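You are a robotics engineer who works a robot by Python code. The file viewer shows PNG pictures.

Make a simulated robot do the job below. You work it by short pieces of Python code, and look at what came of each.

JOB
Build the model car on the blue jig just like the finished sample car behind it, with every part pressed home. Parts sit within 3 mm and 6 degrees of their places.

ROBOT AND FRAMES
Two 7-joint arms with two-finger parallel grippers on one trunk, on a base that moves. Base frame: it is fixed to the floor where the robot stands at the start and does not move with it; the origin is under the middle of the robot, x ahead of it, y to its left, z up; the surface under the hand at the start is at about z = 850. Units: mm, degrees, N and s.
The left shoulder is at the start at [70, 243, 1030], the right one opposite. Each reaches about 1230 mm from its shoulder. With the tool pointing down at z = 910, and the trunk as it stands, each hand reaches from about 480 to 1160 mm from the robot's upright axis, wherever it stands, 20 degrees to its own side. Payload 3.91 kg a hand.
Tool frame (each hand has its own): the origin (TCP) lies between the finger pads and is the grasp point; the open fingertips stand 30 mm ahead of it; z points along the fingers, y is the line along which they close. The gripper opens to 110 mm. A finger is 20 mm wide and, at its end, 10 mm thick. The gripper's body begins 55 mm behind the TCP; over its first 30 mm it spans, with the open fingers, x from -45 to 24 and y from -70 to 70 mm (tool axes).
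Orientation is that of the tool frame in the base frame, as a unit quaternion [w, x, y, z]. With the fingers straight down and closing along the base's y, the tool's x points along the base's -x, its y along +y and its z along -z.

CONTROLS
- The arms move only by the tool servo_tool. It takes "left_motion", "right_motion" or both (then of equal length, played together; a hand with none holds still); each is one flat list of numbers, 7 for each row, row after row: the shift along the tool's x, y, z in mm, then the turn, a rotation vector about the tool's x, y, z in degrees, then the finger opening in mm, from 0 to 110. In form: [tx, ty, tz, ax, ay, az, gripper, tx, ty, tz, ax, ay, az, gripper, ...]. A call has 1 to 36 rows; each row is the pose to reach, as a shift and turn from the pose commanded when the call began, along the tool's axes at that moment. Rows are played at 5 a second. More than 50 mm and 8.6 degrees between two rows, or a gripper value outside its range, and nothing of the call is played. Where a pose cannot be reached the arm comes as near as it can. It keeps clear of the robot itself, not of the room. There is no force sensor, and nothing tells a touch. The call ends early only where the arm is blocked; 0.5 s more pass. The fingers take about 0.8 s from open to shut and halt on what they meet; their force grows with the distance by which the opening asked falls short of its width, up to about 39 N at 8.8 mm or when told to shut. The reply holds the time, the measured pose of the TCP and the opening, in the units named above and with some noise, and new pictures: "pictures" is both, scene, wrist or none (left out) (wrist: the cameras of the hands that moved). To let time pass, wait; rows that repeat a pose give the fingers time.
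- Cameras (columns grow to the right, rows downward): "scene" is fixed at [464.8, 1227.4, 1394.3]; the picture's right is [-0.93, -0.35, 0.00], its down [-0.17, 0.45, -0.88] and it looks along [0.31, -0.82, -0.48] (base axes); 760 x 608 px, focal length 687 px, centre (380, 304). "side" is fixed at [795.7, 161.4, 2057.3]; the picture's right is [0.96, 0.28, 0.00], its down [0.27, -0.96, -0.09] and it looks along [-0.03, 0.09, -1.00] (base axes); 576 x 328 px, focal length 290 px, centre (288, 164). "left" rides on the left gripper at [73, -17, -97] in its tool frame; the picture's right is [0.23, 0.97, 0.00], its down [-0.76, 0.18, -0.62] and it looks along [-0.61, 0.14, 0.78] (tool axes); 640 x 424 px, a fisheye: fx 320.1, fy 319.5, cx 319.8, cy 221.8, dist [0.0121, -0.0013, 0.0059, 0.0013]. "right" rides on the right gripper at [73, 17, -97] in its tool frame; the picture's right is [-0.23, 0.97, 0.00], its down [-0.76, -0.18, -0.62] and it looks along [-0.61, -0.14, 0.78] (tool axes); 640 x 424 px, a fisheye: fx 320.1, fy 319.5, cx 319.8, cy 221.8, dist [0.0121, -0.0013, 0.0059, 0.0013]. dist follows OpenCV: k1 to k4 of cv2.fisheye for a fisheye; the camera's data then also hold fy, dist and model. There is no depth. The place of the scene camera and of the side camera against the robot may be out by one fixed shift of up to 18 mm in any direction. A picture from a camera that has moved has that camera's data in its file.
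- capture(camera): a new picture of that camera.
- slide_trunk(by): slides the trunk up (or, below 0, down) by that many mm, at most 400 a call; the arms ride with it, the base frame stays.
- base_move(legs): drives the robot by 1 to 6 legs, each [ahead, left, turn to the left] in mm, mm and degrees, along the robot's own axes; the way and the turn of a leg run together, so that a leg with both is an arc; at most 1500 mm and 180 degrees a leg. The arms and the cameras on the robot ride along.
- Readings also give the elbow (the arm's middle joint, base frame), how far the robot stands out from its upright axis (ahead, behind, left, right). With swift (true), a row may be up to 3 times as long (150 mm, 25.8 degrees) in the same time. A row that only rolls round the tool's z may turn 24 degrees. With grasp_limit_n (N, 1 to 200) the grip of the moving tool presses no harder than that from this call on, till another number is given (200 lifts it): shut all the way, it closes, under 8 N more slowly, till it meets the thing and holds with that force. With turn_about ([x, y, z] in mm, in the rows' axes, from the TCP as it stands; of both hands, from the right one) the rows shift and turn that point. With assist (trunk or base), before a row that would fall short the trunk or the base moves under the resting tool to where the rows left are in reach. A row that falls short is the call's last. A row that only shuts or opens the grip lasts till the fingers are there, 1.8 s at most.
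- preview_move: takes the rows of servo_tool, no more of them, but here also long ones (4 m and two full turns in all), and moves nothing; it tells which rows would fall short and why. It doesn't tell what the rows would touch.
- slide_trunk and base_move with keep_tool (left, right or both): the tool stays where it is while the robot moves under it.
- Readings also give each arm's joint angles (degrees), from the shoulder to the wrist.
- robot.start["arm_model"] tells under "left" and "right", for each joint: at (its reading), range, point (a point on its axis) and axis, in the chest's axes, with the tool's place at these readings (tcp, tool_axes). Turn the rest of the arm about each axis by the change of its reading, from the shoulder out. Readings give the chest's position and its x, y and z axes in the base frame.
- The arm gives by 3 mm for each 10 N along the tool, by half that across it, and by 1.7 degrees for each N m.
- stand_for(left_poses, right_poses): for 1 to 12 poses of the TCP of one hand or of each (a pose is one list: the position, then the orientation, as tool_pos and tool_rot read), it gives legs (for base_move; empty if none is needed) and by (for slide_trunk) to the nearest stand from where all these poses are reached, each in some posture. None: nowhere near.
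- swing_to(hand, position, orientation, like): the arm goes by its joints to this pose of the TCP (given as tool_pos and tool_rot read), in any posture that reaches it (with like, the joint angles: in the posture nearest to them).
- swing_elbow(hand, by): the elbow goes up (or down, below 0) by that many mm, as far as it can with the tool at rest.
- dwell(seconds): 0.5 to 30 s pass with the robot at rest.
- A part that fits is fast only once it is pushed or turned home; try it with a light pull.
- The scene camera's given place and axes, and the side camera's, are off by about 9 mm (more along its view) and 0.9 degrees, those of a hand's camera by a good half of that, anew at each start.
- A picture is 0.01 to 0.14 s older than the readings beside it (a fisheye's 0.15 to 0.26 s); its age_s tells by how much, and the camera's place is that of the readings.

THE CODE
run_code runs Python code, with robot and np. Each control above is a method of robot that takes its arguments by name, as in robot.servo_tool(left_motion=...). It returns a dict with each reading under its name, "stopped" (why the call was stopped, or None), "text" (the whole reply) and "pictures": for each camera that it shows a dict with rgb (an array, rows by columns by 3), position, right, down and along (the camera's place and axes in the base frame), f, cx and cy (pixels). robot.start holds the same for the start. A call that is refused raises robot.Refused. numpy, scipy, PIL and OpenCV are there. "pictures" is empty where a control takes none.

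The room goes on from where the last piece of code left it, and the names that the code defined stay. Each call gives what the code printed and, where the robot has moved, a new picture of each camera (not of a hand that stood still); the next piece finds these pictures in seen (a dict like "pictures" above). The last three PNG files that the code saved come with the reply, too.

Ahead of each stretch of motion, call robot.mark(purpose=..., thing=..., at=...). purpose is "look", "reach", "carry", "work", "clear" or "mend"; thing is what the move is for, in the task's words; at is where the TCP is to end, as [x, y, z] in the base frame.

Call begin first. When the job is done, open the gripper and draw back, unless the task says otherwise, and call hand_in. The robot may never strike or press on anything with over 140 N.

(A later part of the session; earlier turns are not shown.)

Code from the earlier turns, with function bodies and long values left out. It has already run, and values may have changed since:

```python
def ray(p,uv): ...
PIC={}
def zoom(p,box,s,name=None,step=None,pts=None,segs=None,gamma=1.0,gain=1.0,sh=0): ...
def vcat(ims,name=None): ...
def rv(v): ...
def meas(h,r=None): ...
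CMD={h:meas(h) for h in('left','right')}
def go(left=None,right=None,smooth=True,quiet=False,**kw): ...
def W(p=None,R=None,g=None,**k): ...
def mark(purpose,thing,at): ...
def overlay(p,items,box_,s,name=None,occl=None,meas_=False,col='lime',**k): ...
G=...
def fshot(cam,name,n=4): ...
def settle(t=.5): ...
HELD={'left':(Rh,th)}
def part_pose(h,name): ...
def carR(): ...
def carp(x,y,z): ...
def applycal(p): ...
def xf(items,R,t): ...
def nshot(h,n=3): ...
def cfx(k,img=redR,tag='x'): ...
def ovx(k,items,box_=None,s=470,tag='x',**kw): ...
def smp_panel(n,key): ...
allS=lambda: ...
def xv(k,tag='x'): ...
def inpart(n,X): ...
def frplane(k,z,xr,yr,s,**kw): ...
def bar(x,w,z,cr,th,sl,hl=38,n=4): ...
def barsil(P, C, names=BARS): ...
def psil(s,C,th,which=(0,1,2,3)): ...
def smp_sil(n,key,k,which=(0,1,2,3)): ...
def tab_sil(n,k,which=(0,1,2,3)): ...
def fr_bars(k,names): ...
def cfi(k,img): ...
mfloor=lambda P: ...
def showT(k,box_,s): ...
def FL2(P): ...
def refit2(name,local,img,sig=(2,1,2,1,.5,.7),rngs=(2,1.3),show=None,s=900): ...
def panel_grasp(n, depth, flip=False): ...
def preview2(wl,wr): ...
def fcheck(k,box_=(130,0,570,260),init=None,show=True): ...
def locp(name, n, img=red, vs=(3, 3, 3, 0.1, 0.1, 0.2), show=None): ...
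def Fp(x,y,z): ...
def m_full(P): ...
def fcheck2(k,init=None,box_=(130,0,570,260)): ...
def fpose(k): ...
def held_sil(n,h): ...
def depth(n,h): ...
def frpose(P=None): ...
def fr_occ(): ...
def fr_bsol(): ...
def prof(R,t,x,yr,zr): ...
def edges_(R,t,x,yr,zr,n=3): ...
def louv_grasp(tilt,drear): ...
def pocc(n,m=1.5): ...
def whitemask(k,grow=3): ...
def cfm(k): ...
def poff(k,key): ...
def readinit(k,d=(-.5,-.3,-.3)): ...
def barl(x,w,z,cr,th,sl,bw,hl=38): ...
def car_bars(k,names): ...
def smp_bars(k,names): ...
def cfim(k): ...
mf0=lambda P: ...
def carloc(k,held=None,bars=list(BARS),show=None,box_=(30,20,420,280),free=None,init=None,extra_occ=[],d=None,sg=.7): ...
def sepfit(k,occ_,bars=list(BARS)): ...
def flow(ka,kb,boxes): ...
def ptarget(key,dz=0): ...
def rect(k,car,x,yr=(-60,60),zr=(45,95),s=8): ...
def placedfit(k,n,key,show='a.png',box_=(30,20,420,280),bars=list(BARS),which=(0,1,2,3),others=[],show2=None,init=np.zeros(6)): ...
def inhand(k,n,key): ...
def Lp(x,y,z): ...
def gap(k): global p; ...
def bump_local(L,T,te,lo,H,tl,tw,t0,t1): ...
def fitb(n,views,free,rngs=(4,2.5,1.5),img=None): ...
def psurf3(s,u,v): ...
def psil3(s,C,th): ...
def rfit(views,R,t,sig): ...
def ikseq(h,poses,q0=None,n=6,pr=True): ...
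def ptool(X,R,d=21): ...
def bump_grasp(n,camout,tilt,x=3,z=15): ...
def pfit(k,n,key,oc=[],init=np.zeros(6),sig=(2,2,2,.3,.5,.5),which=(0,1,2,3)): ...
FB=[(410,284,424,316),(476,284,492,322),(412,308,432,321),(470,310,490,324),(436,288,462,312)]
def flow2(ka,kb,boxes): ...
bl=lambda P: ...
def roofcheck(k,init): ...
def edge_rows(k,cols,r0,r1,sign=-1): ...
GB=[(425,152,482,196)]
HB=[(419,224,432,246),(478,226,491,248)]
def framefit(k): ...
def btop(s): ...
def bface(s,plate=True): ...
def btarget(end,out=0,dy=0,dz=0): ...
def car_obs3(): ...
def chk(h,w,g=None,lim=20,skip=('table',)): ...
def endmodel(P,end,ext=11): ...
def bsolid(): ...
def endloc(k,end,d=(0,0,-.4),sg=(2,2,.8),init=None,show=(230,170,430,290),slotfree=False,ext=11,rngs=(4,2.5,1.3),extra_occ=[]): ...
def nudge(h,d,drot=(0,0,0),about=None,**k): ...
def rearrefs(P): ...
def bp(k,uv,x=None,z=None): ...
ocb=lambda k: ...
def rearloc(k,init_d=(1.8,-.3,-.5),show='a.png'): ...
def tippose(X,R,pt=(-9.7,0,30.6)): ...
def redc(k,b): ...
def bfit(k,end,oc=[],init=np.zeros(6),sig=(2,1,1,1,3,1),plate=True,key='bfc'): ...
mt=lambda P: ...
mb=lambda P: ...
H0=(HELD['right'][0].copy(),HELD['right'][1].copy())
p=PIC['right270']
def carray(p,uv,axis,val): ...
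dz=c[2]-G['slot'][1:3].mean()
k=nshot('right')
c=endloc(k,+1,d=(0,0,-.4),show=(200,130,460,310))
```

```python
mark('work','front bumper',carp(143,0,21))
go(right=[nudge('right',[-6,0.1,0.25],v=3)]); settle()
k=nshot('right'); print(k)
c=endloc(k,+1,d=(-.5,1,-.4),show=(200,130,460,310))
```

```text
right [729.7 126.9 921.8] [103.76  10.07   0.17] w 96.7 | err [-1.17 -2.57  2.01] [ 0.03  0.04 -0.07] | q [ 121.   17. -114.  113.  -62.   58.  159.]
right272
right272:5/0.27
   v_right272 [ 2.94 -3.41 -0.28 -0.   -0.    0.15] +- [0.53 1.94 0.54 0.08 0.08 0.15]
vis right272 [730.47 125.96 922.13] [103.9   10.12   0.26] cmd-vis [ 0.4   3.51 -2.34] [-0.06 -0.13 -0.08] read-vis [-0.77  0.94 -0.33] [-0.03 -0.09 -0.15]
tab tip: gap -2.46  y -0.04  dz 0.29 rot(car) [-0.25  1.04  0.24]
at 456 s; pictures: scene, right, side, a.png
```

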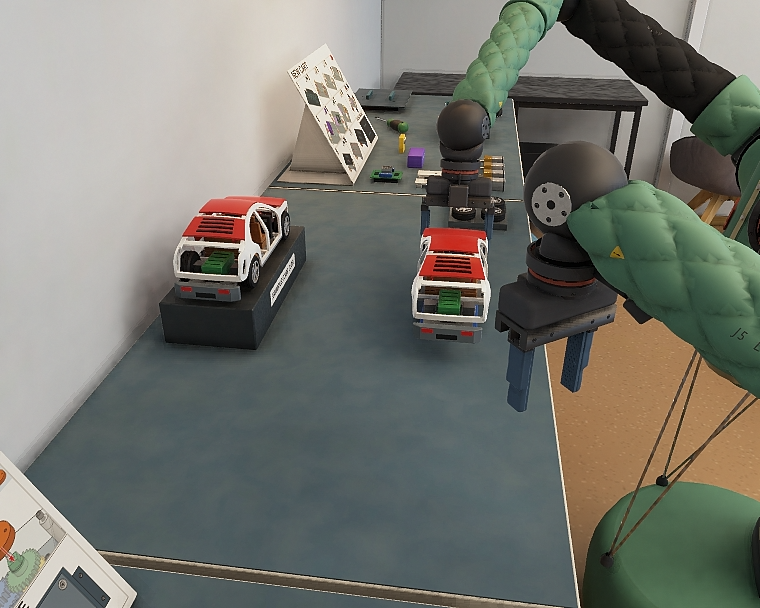

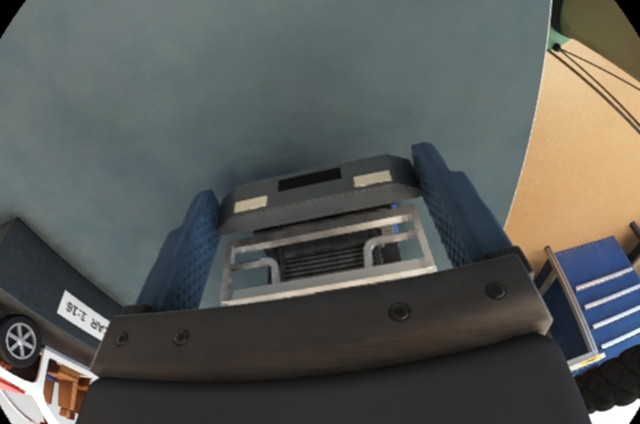

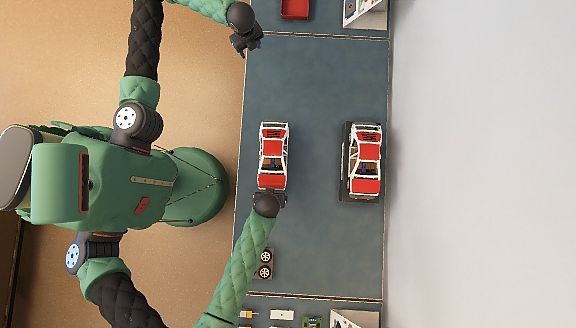

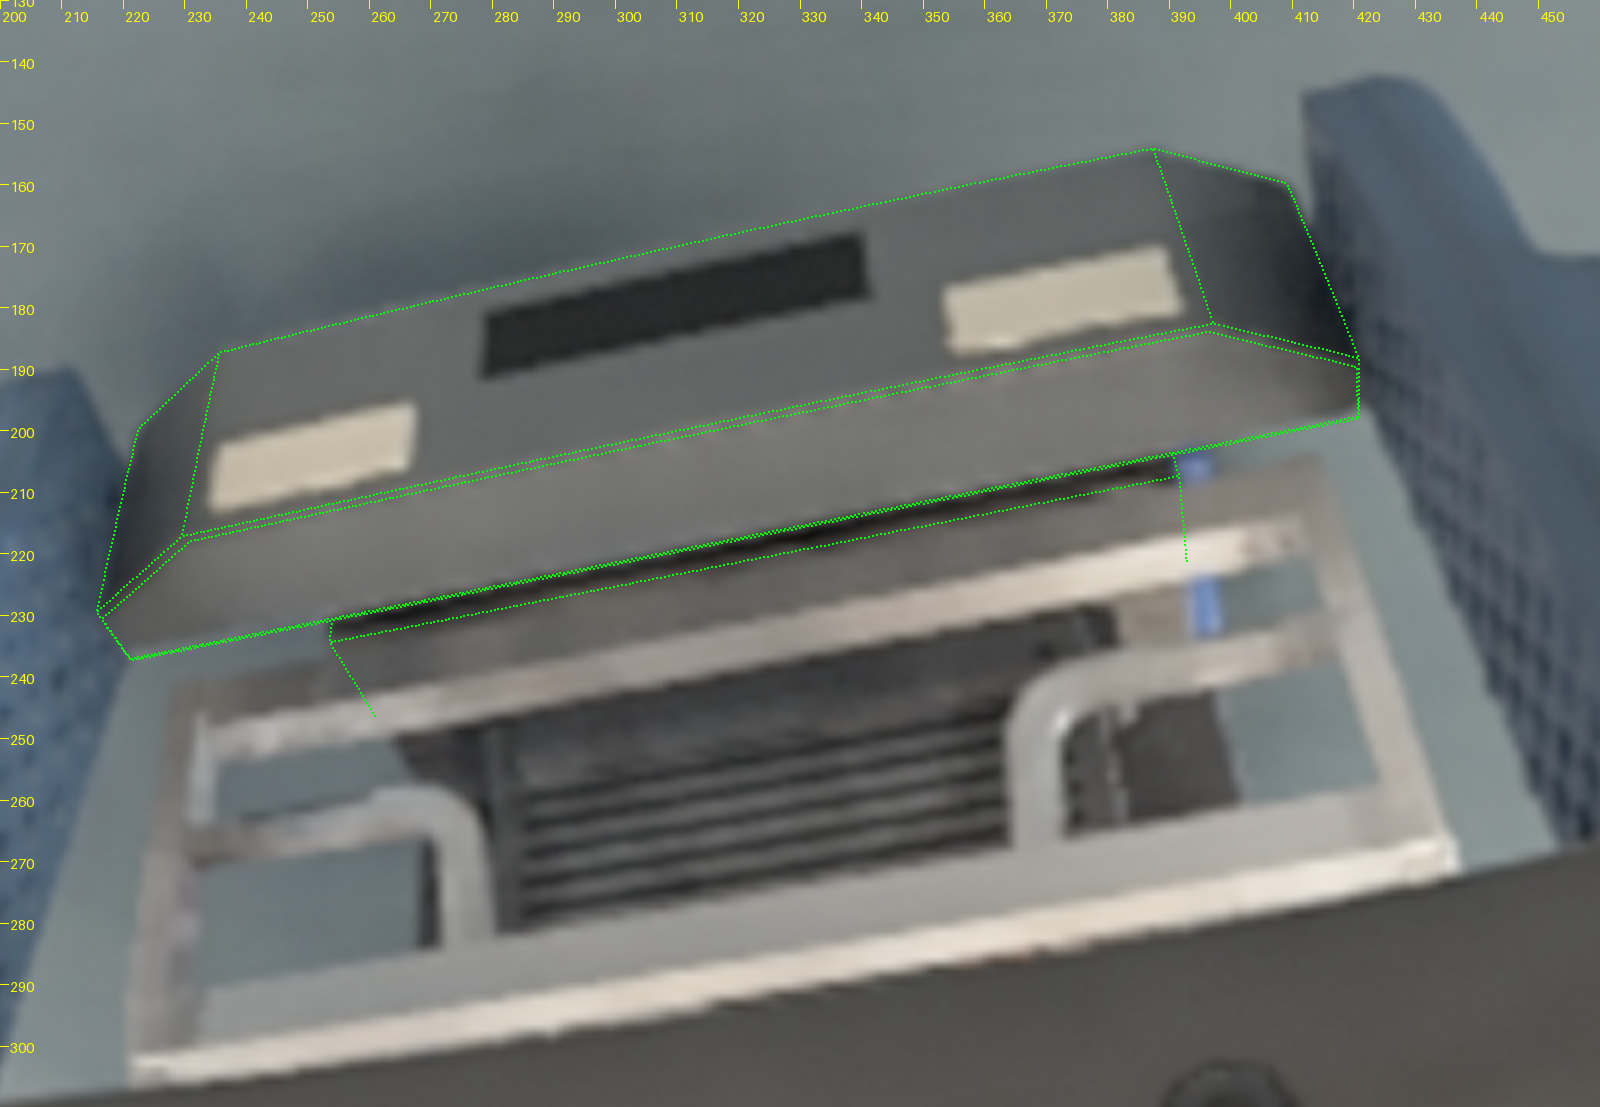

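```python
fshot('scene','scene66',6)
mark('work','front bumper',carp(133,0,21))
go(right=[nudge('right',[-10,0,0],v=3.4)]); settle()
k=nshot('right'); print(k, (meas('right')[0]-G['car'][:3])@carR())
zoom(PIC[k],(190,130,460,310),5.5,'a.png',gamma=.7)
fshot('scene','scene67',6); flow2('scene66','scene67',FB[:4]+HB)
```

```text
right [726.7 137.4 920.6] [103.77  10.05   0.01] w 96.7 | err [-1.79 -1.78  0.82] [ 0.05 -0.12 -0.09] | q [ 121.   16. -114.  113.  -62.   58.  160.]
right273 [138.87  -1.45  20.32]
(410, 284) [-0.01  0.03] 0.998
(476, 284) [ 0.   -0.05] 0.998
(412, 308) [-0.01  0.07] 0.996
(470, 310) [-0.02  0.03] 0.999
(419, 224) [0.02 0.05] 0.991
(478, 226) [-0.03 -0.02] 0.998
at 458 s; pictures: scene, right, side, a.png
```

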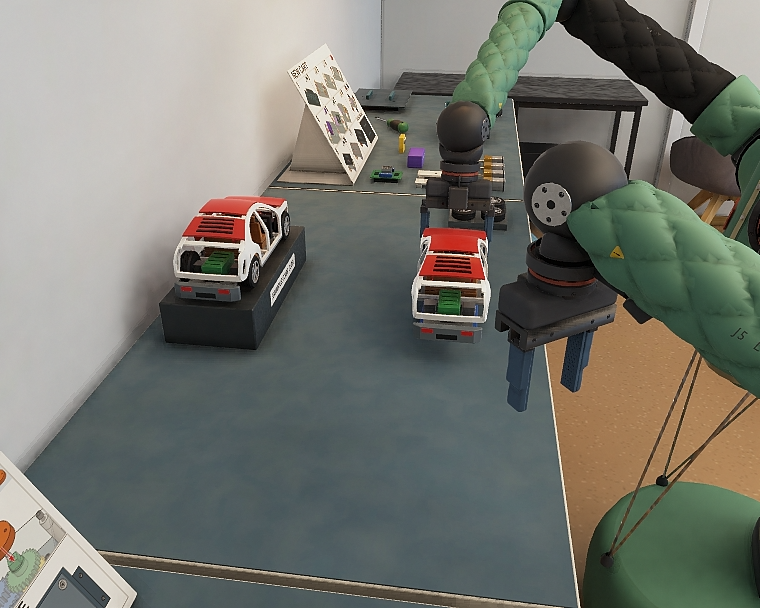

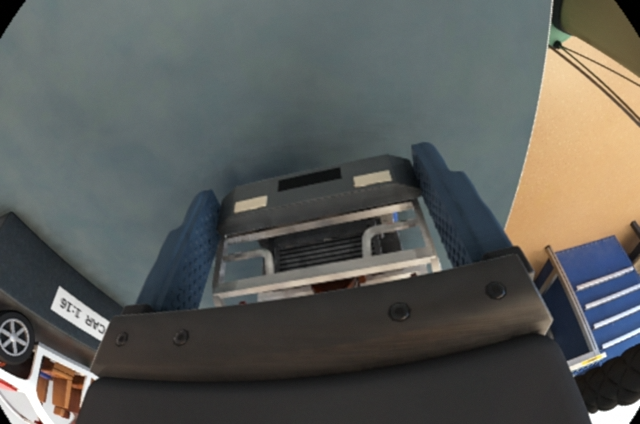

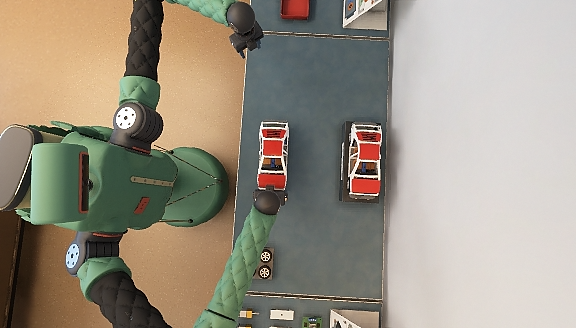

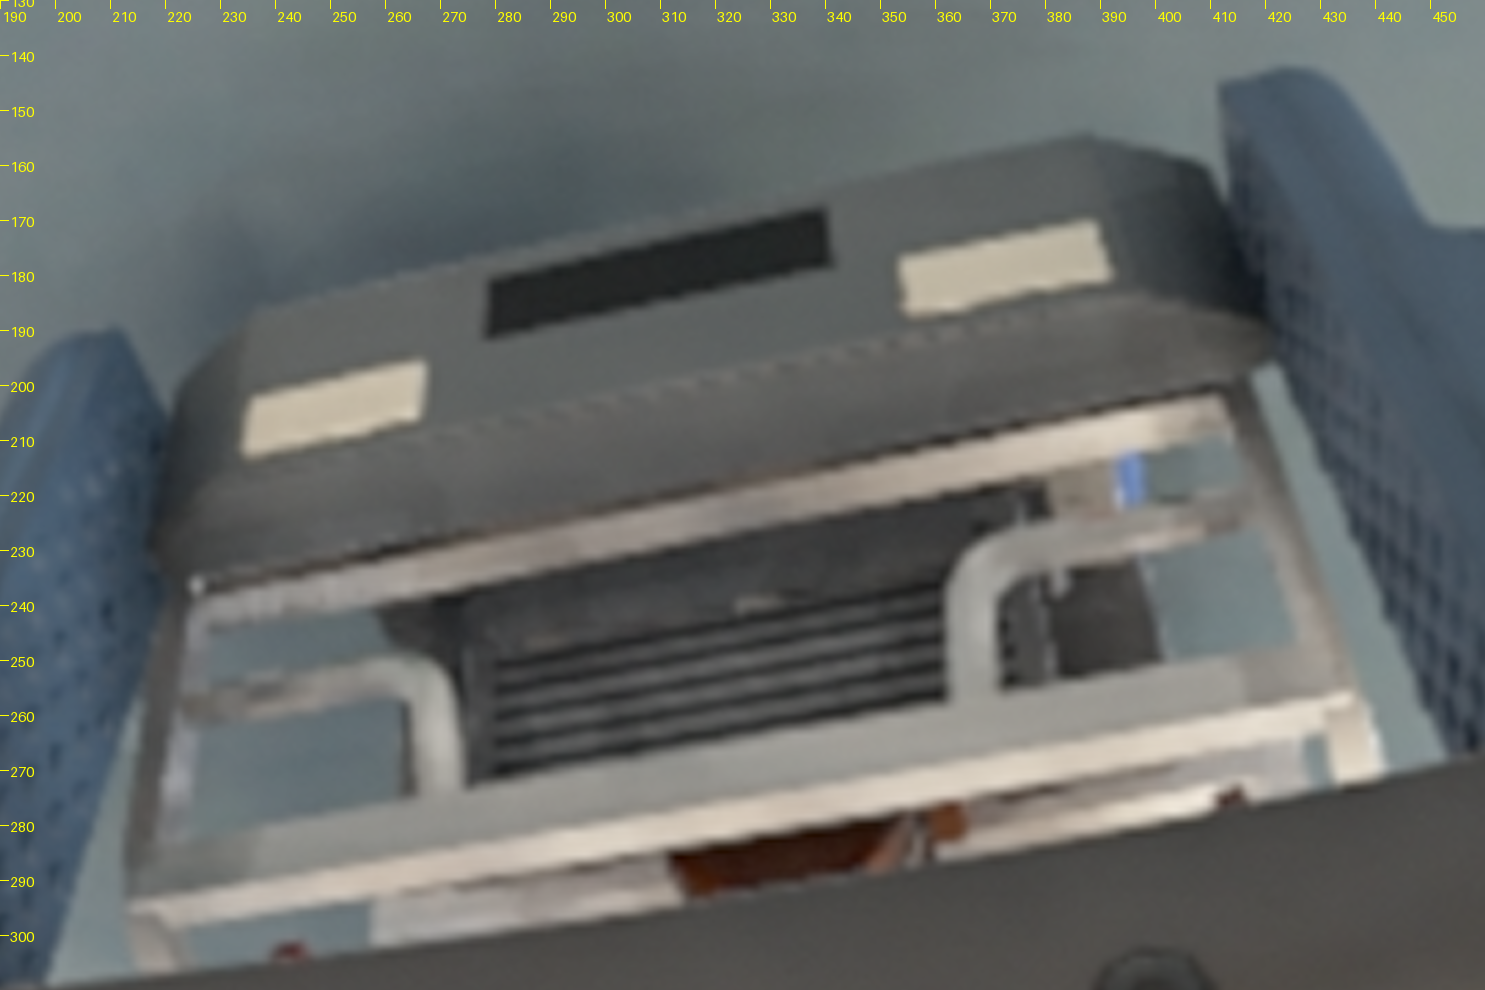

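```python
mark('work','front bumper',carp(138,0,21))
go(right=[nudge('right',[-3.5,0,0],v=1.8)]); settle()
k=nshot('right'); print(k, (meas('right')[0]-G['car'][:3])@carR())
zoom(PIC[k],(190,130,460,310),5.5,'a.png',gamma=.7)
fshot('scene','scene68',6); flow2('scene66','scene68',FB[:4]+HB); print(FB,HB,GB)
```

```text
right [726.6 139.4 920.8] [103.6    9.91   0.21] w 96.7 | err [-1.05 -3.18  1.02] [-0.13  0.03 -0.23] | q [ 121.   16. -114.  113.  -62.   58.  160.]
right274 [136.91  -1.07  20.52]
(410, 284) [0.05 0.02] 0.997
(476, 284) [ 0.06 -0.02] 0.997
(412, 308) [0.03 0.11] 0.992
(470, 310) [0.04 0.02] 0.997
(419, 224) [-0.02  0.07] 0.988
(478, 226) [-0.06 -0.04] 0.996
[(410, 284, 424, 316), (476, 284, 492, 322), (412, 308, 432, 321), (470, 310, 490, 324), (436, 288, 462, 312)] [(419, 224, 432, 246), (478, 226, 491, 248)] [(425, 152, 482, 196)]
at 459 s; pictures: scene, side, a.png
```

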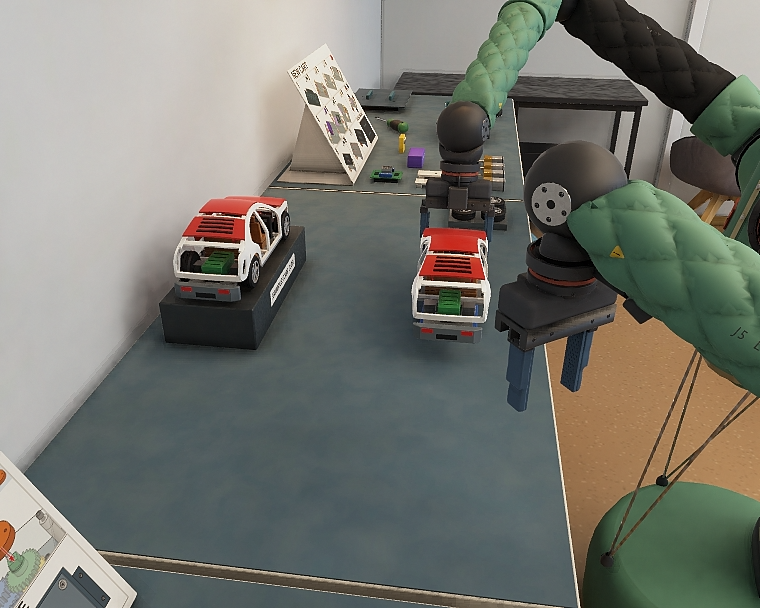

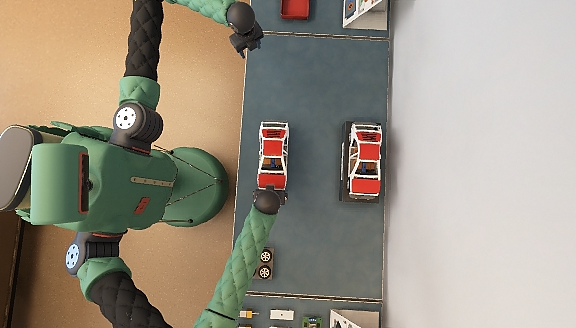

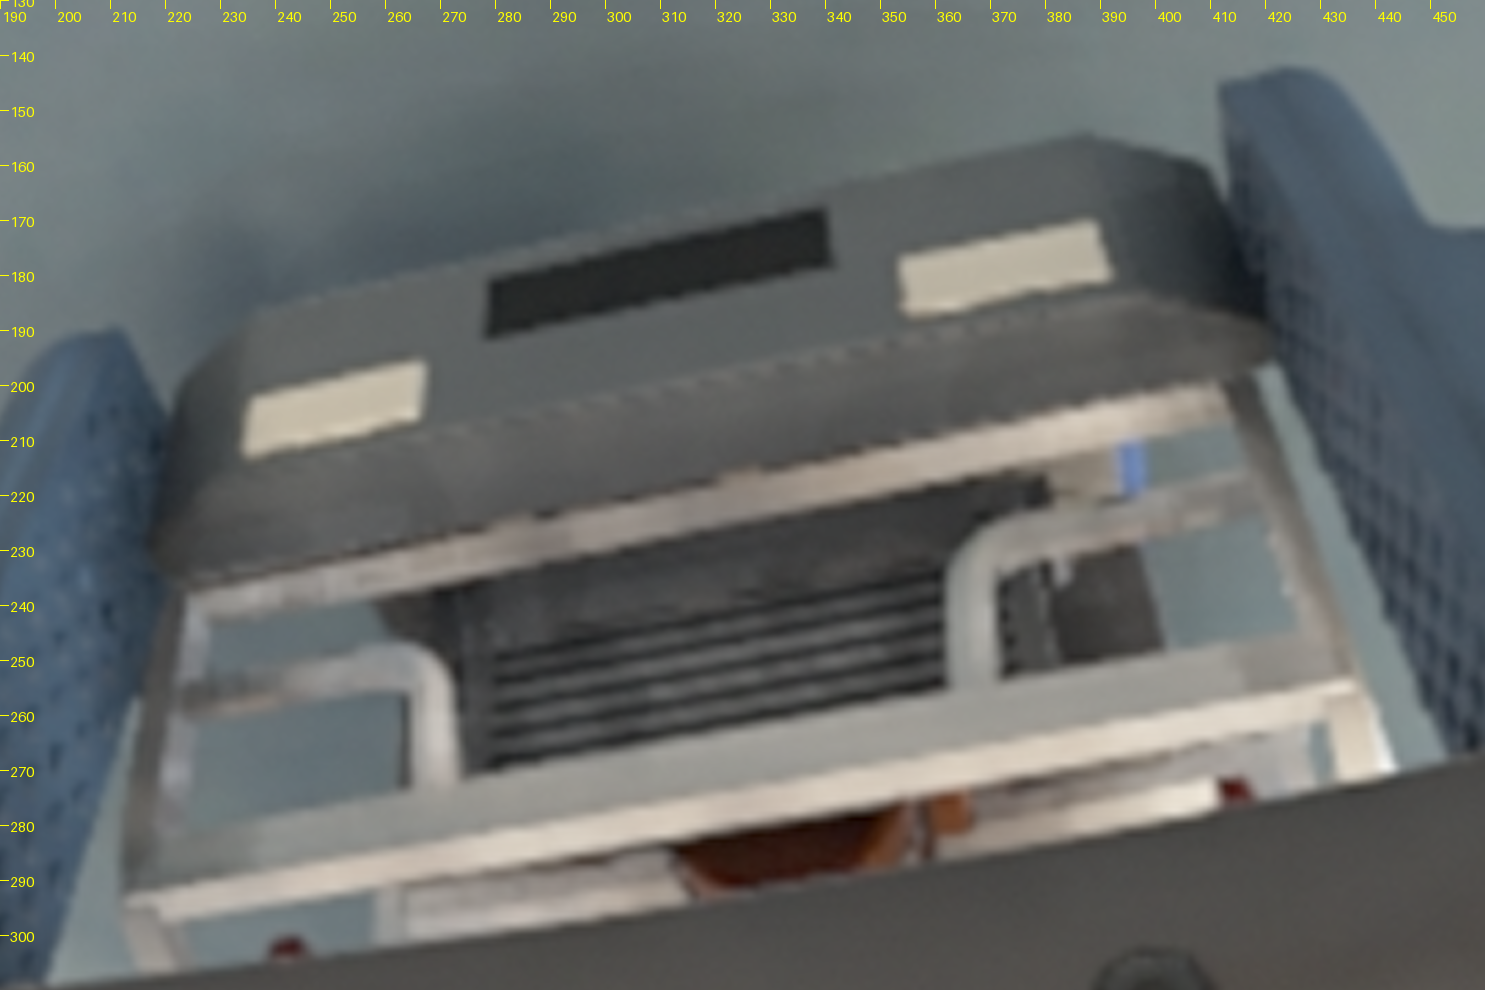

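```python
go(right=[nudge('right',[-4,0,0],v=2)]); settle()
k=nshot('right'); print(k, (meas('right')[0]-G['car'][:3])@carR(), (CMD['right'][0]-G['car'][:3])@carR())
zoom(PIC[k],(190,130,460,310),5.5,'a.png',gamma=.7)
fshot('scene','scene69',6); flow2('scene66','scene69',FB+HB+[(425,325,475,342)])
```

```text
right [726.6 139.4 920.8] [103.44   9.66   0.17] w 96.8 | err [-0.1  -7.06  1.02] [-0.37 -0.06 -0.39] | q [ 121.   16. -114.  112.  -62.   58.  160.]
right275 [136.71  -1.02  20.52] [130.07   0.71  19.51]
(410, 284) [0.06 0.02] 0.997
(476, 284) [ 0.05 -0.03] 0.997
(412, 308) [0.02 0.12] 0.992
(470, 310) [0.05 0.02] 0.997
(436, 288) [0.04 0.02] 0.991
(419, 224) [-0.02  0.08] 0.989
(478, 226) [-0.    0.01] 0.997
(425, 325) [0. 0.] 1.0
at 460 s; pictures: scene, side, a.png
```

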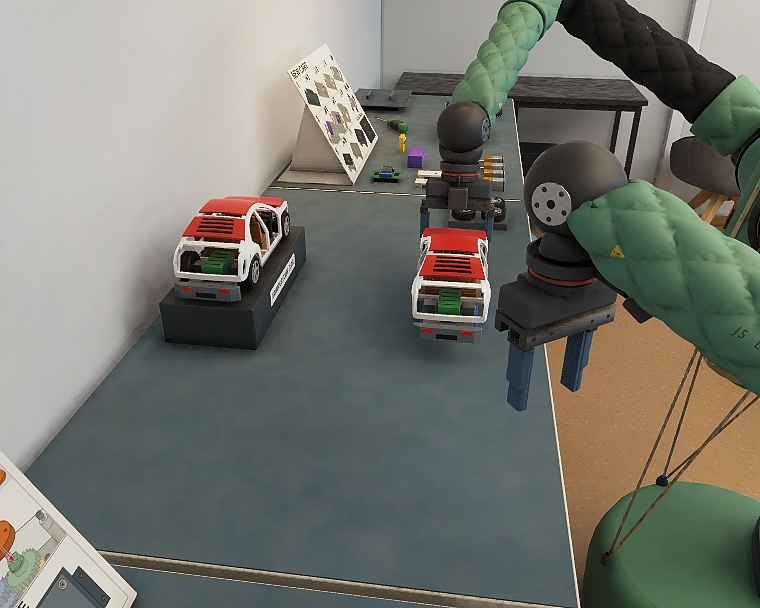

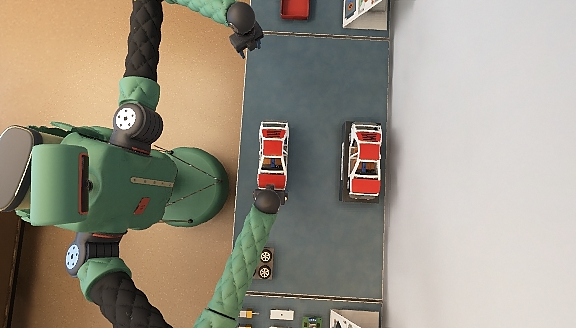

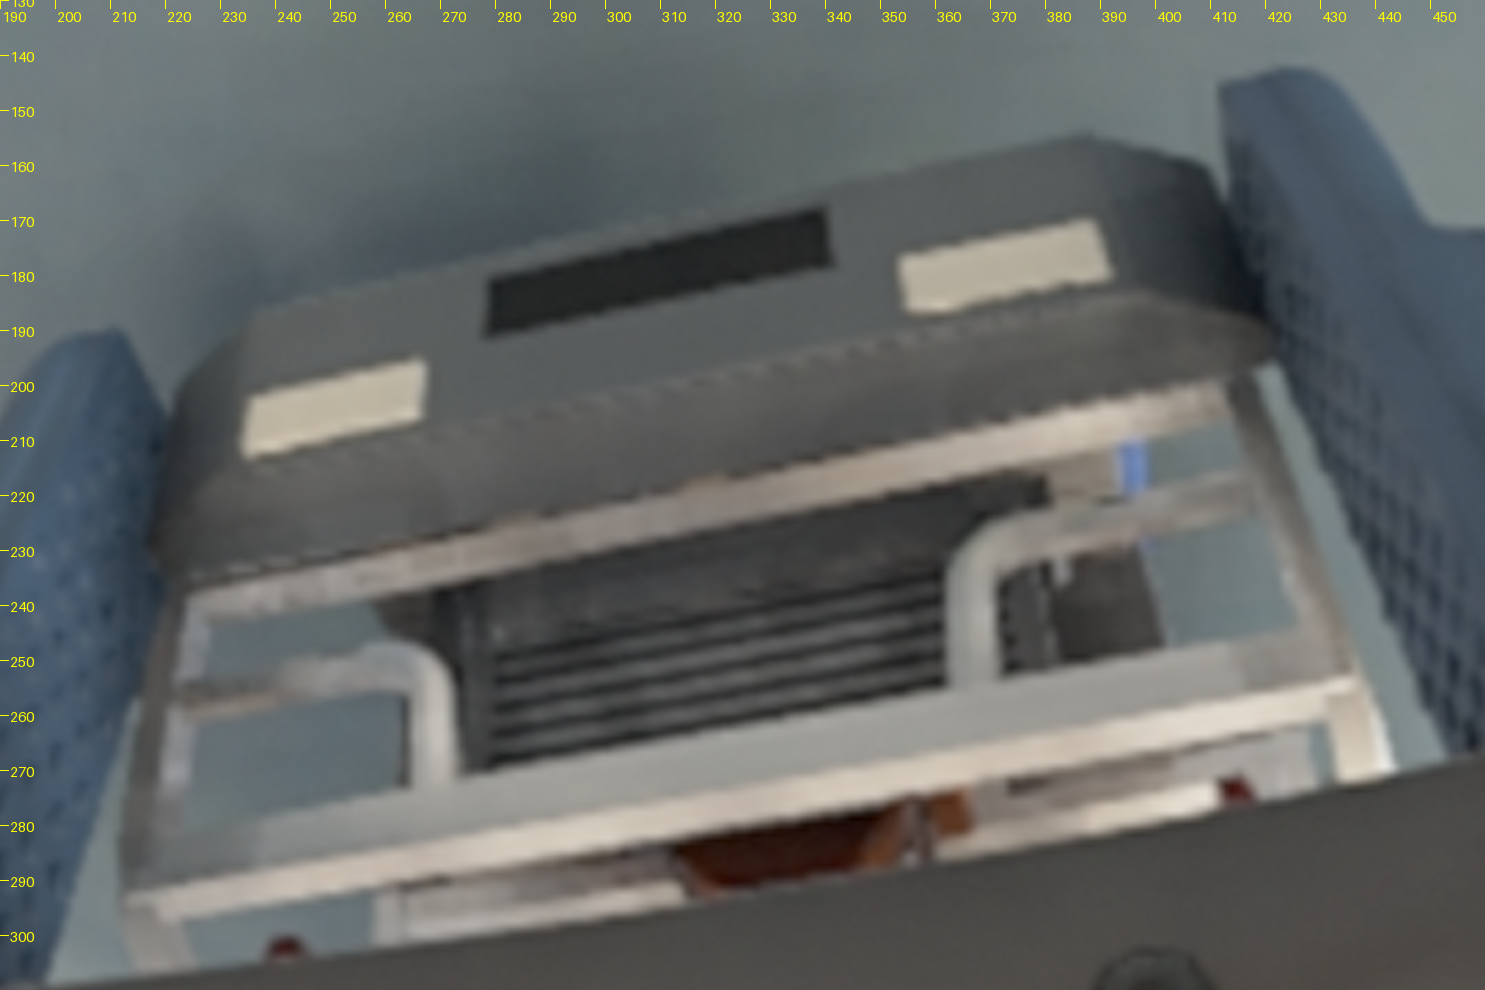

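```python
for k in ['right270','right271','right272','right273','right274','right275']:
    p=PIC[k]; print(k,((p['tp']-G['car'][:3])@carR()).round(2),((p['cmd'][0]-G['car'][:3])@carR()).round(2))
k='right275'; p=PIC[k]; G['v_'+k]=readinit(k,(-.5,1,-.4)); applycal(p)
Rp,tp=part_pose('right',k); print((tp-G['car'][:3])@carR())
overlay(p,m_full(G)+endmodel(G,1)+xf(bface(G['bfc']),Rp,tp),(190,130,460,310),1500,'a.png',gamma=.6,occl=[])
k='right270'; p=PIC[k]
overlay(p,m_full(G)+endmodel(G,1),(190,150,460,330),1500,'b.png',gamma=.6,occl=[])
```

```text
right270 [162.22   0.54  22.11] [160.62   1.63  20.31]
right271 [154.81  -1.14  21.22] [153.57   0.61  19.26]
right272 [149.79  -1.04  21.52] [147.57   0.71  19.51]
right273 [138.87  -1.45  20.32] [137.57   0.71  19.51]
right274 [136.91  -1.07  20.52] [134.07   0.71  19.51]
right275 [136.71  -1.02  20.52] [130.07   0.71  19.51]
[123.55  -0.19 -14.42]
at 460 s; pictures: a.png, b.png
```

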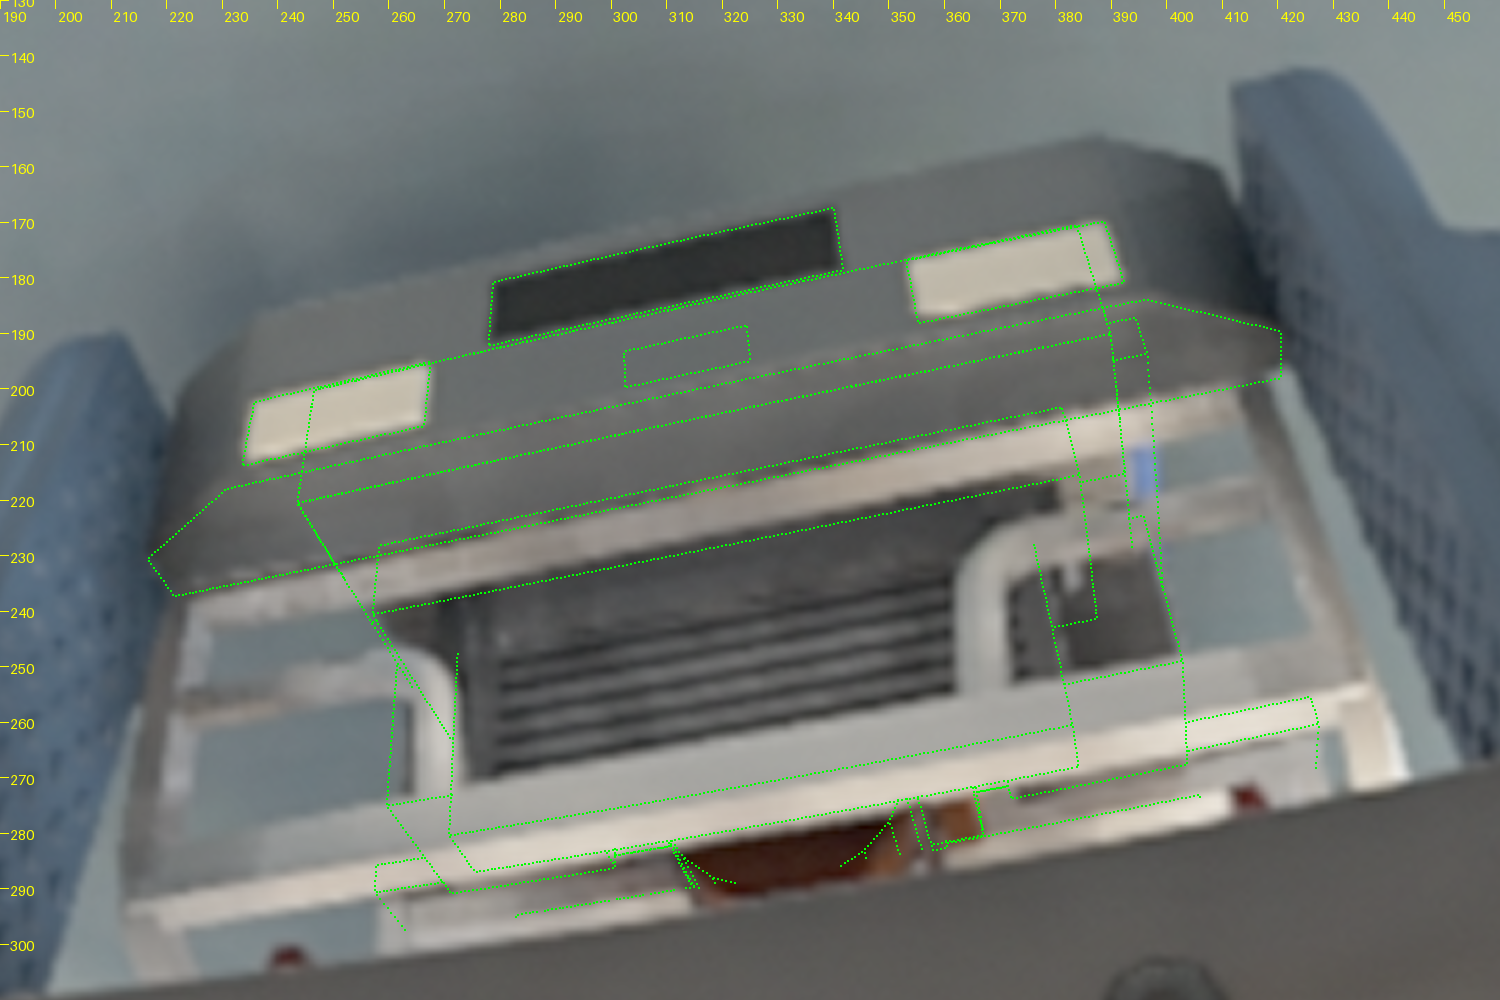

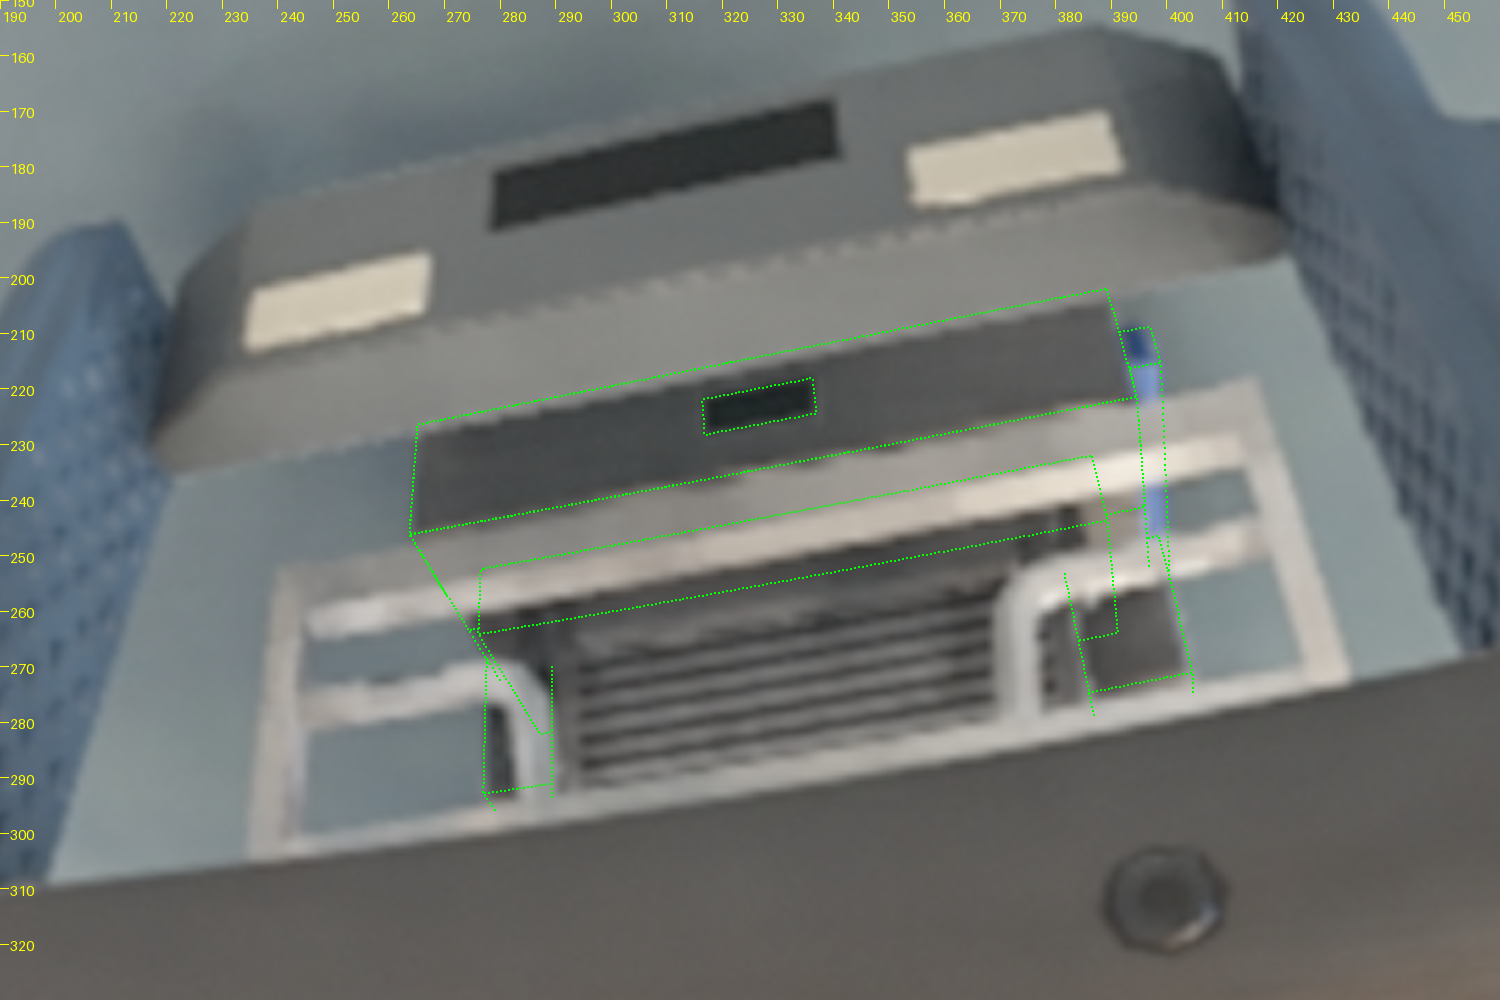

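```python
mark('work','front bumper',carp(141,0,21))
go(right=[nudge('right',[4.3,0,0],v=2.2)])
go(right=[W(g=0,n=4)],smooth=False,grasp_limit_n=1.5)
k1=nshot('right')
go(right=[nudge('right',[4,0,0],v=1.4)]); settle()
k2=nshot('right'); print(k1,k2,(meas('right')[0]-G['car'][:3])@carR())
vcat([zoom(PIC[k],(190,135,460,275),5.5,gamma=.7) for k in(k1,k2)],'a.png')
```

```text
right [726.6 139.6 920.8] [103.52   9.4    0.11] w 96.7 | err [-1.13 -2.69  1.02] [-0.6  -0.18 -0.33] | q [ 121.   16. -114.  112.  -62.   58.  160.]
right [726.8 139.2 921. ] [103.51   9.65   0.16] w 97.7 | err [-0.93 -3.09  1.22] [-0.37 -0.07 -0.32] | q [ 121.   16. -114.  112.  -62.   58.  160.]
right [727.6 139.2 920.3] [103.87  10.13  -0.09] w 97.7 | err [-1.08  0.8   0.52] [ 0.15 -0.2  -0.  ] | q [ 121.   16. -114.  113.  -62.   57.  160.]
right276 right277 [137.56  -0.1   19.92]
at 463 s; pictures: scene, side, a.png
```

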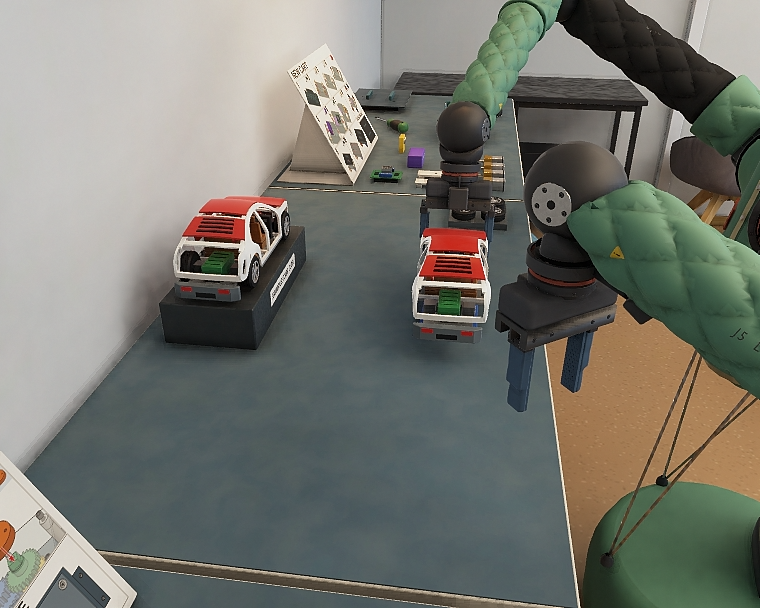

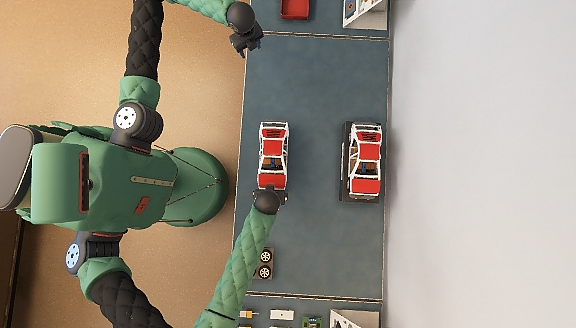

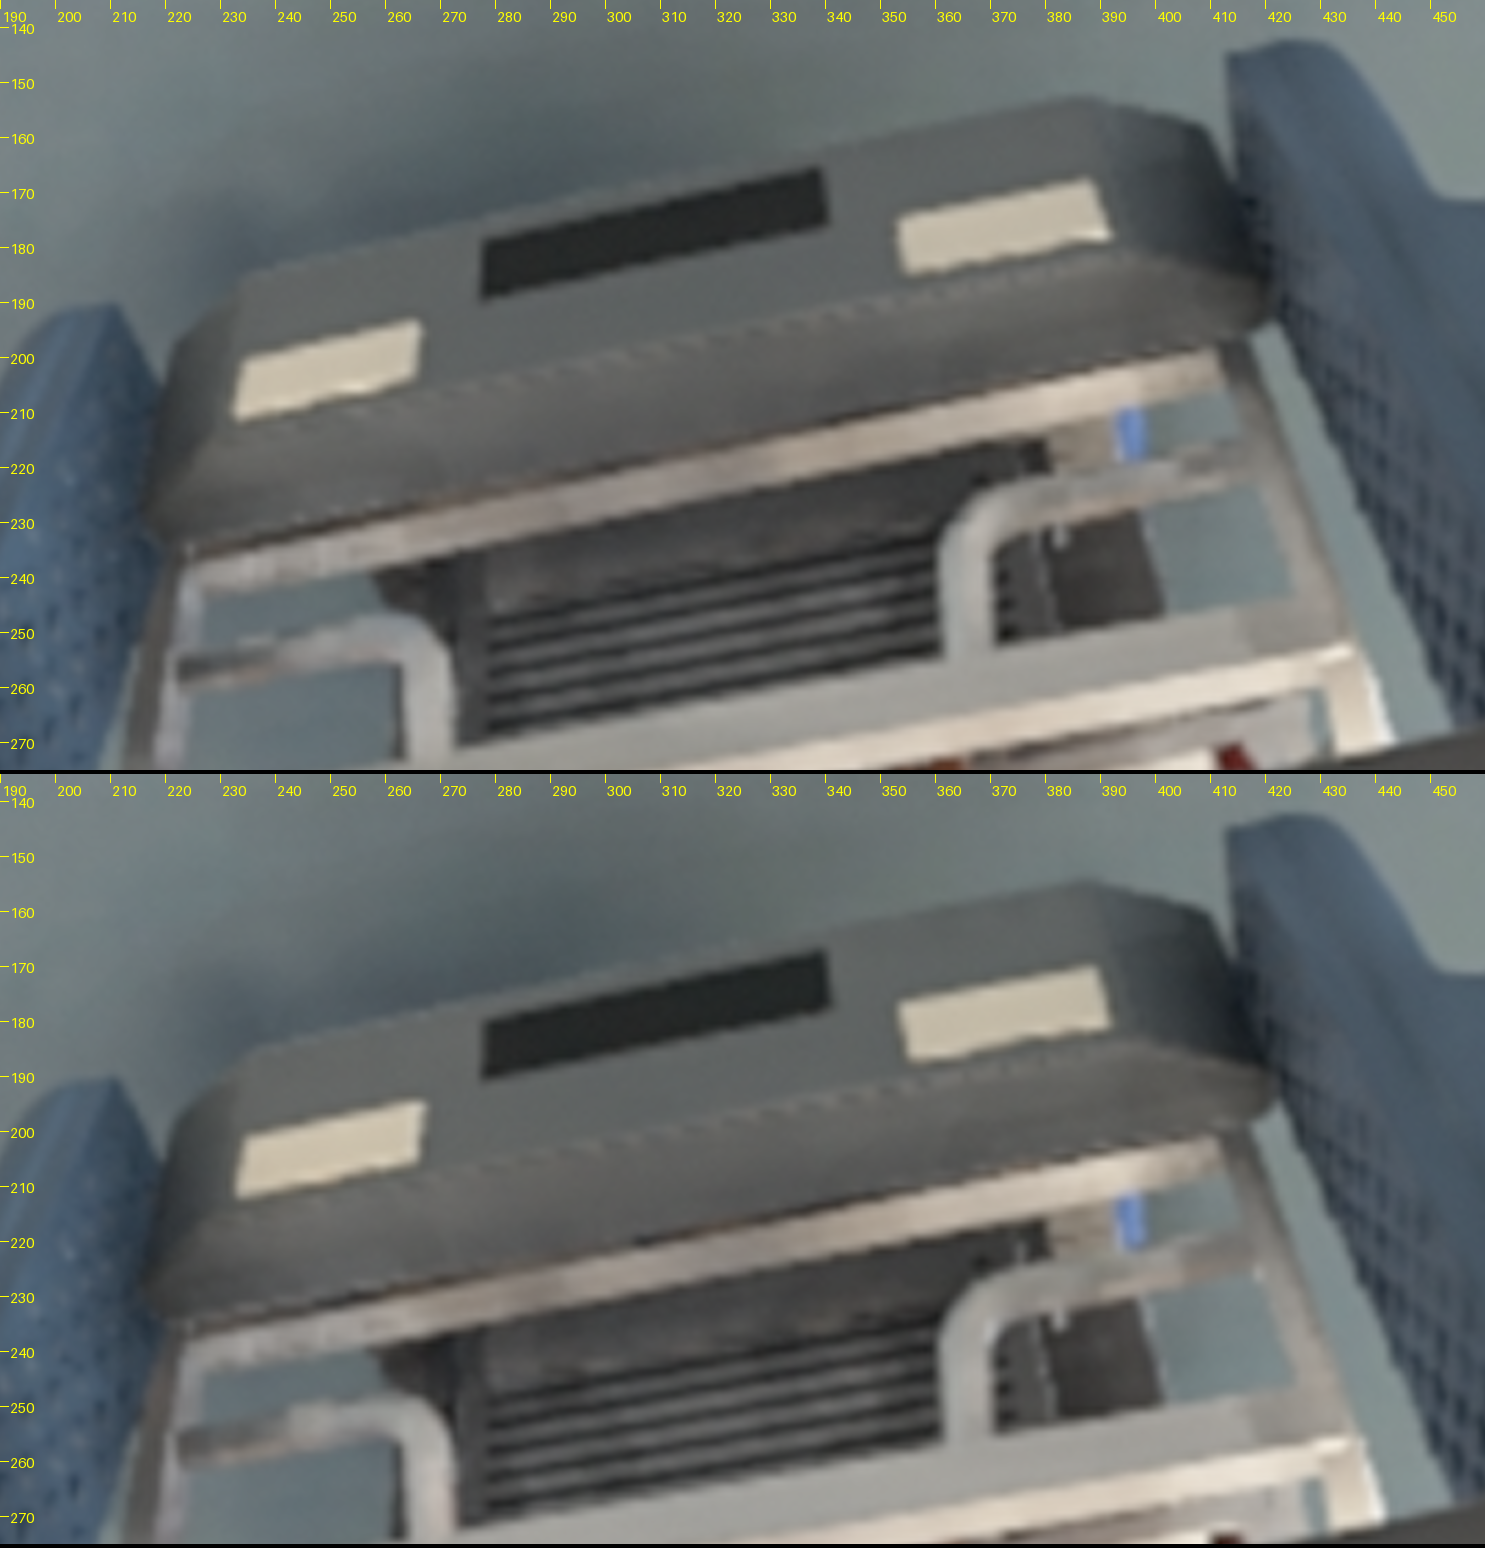

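```python
go(right=[nudge('right',[3,0,0],v=1.5)]); settle()
k3=nshot('right'); print(k3,(meas('right')[0]-G['car'][:3])@carR())
vcat([zoom(PIC[k],(190,135,460,275),5.5,gamma=.7) for k in(k2,k3)],'a.png')
```

```text
right [729.4 135.1 920.4] [104.04  10.45  -0.14] w 97.8 | err [ 0.   -0.39  0.61] [ 0.47 -0.17  0.15] | q [ 121.   17. -114.  113.  -63.   57.  159.]
right278 [141.94   0.58  20.12]
at 465 s; pictures: scene, right, side, a.png
```

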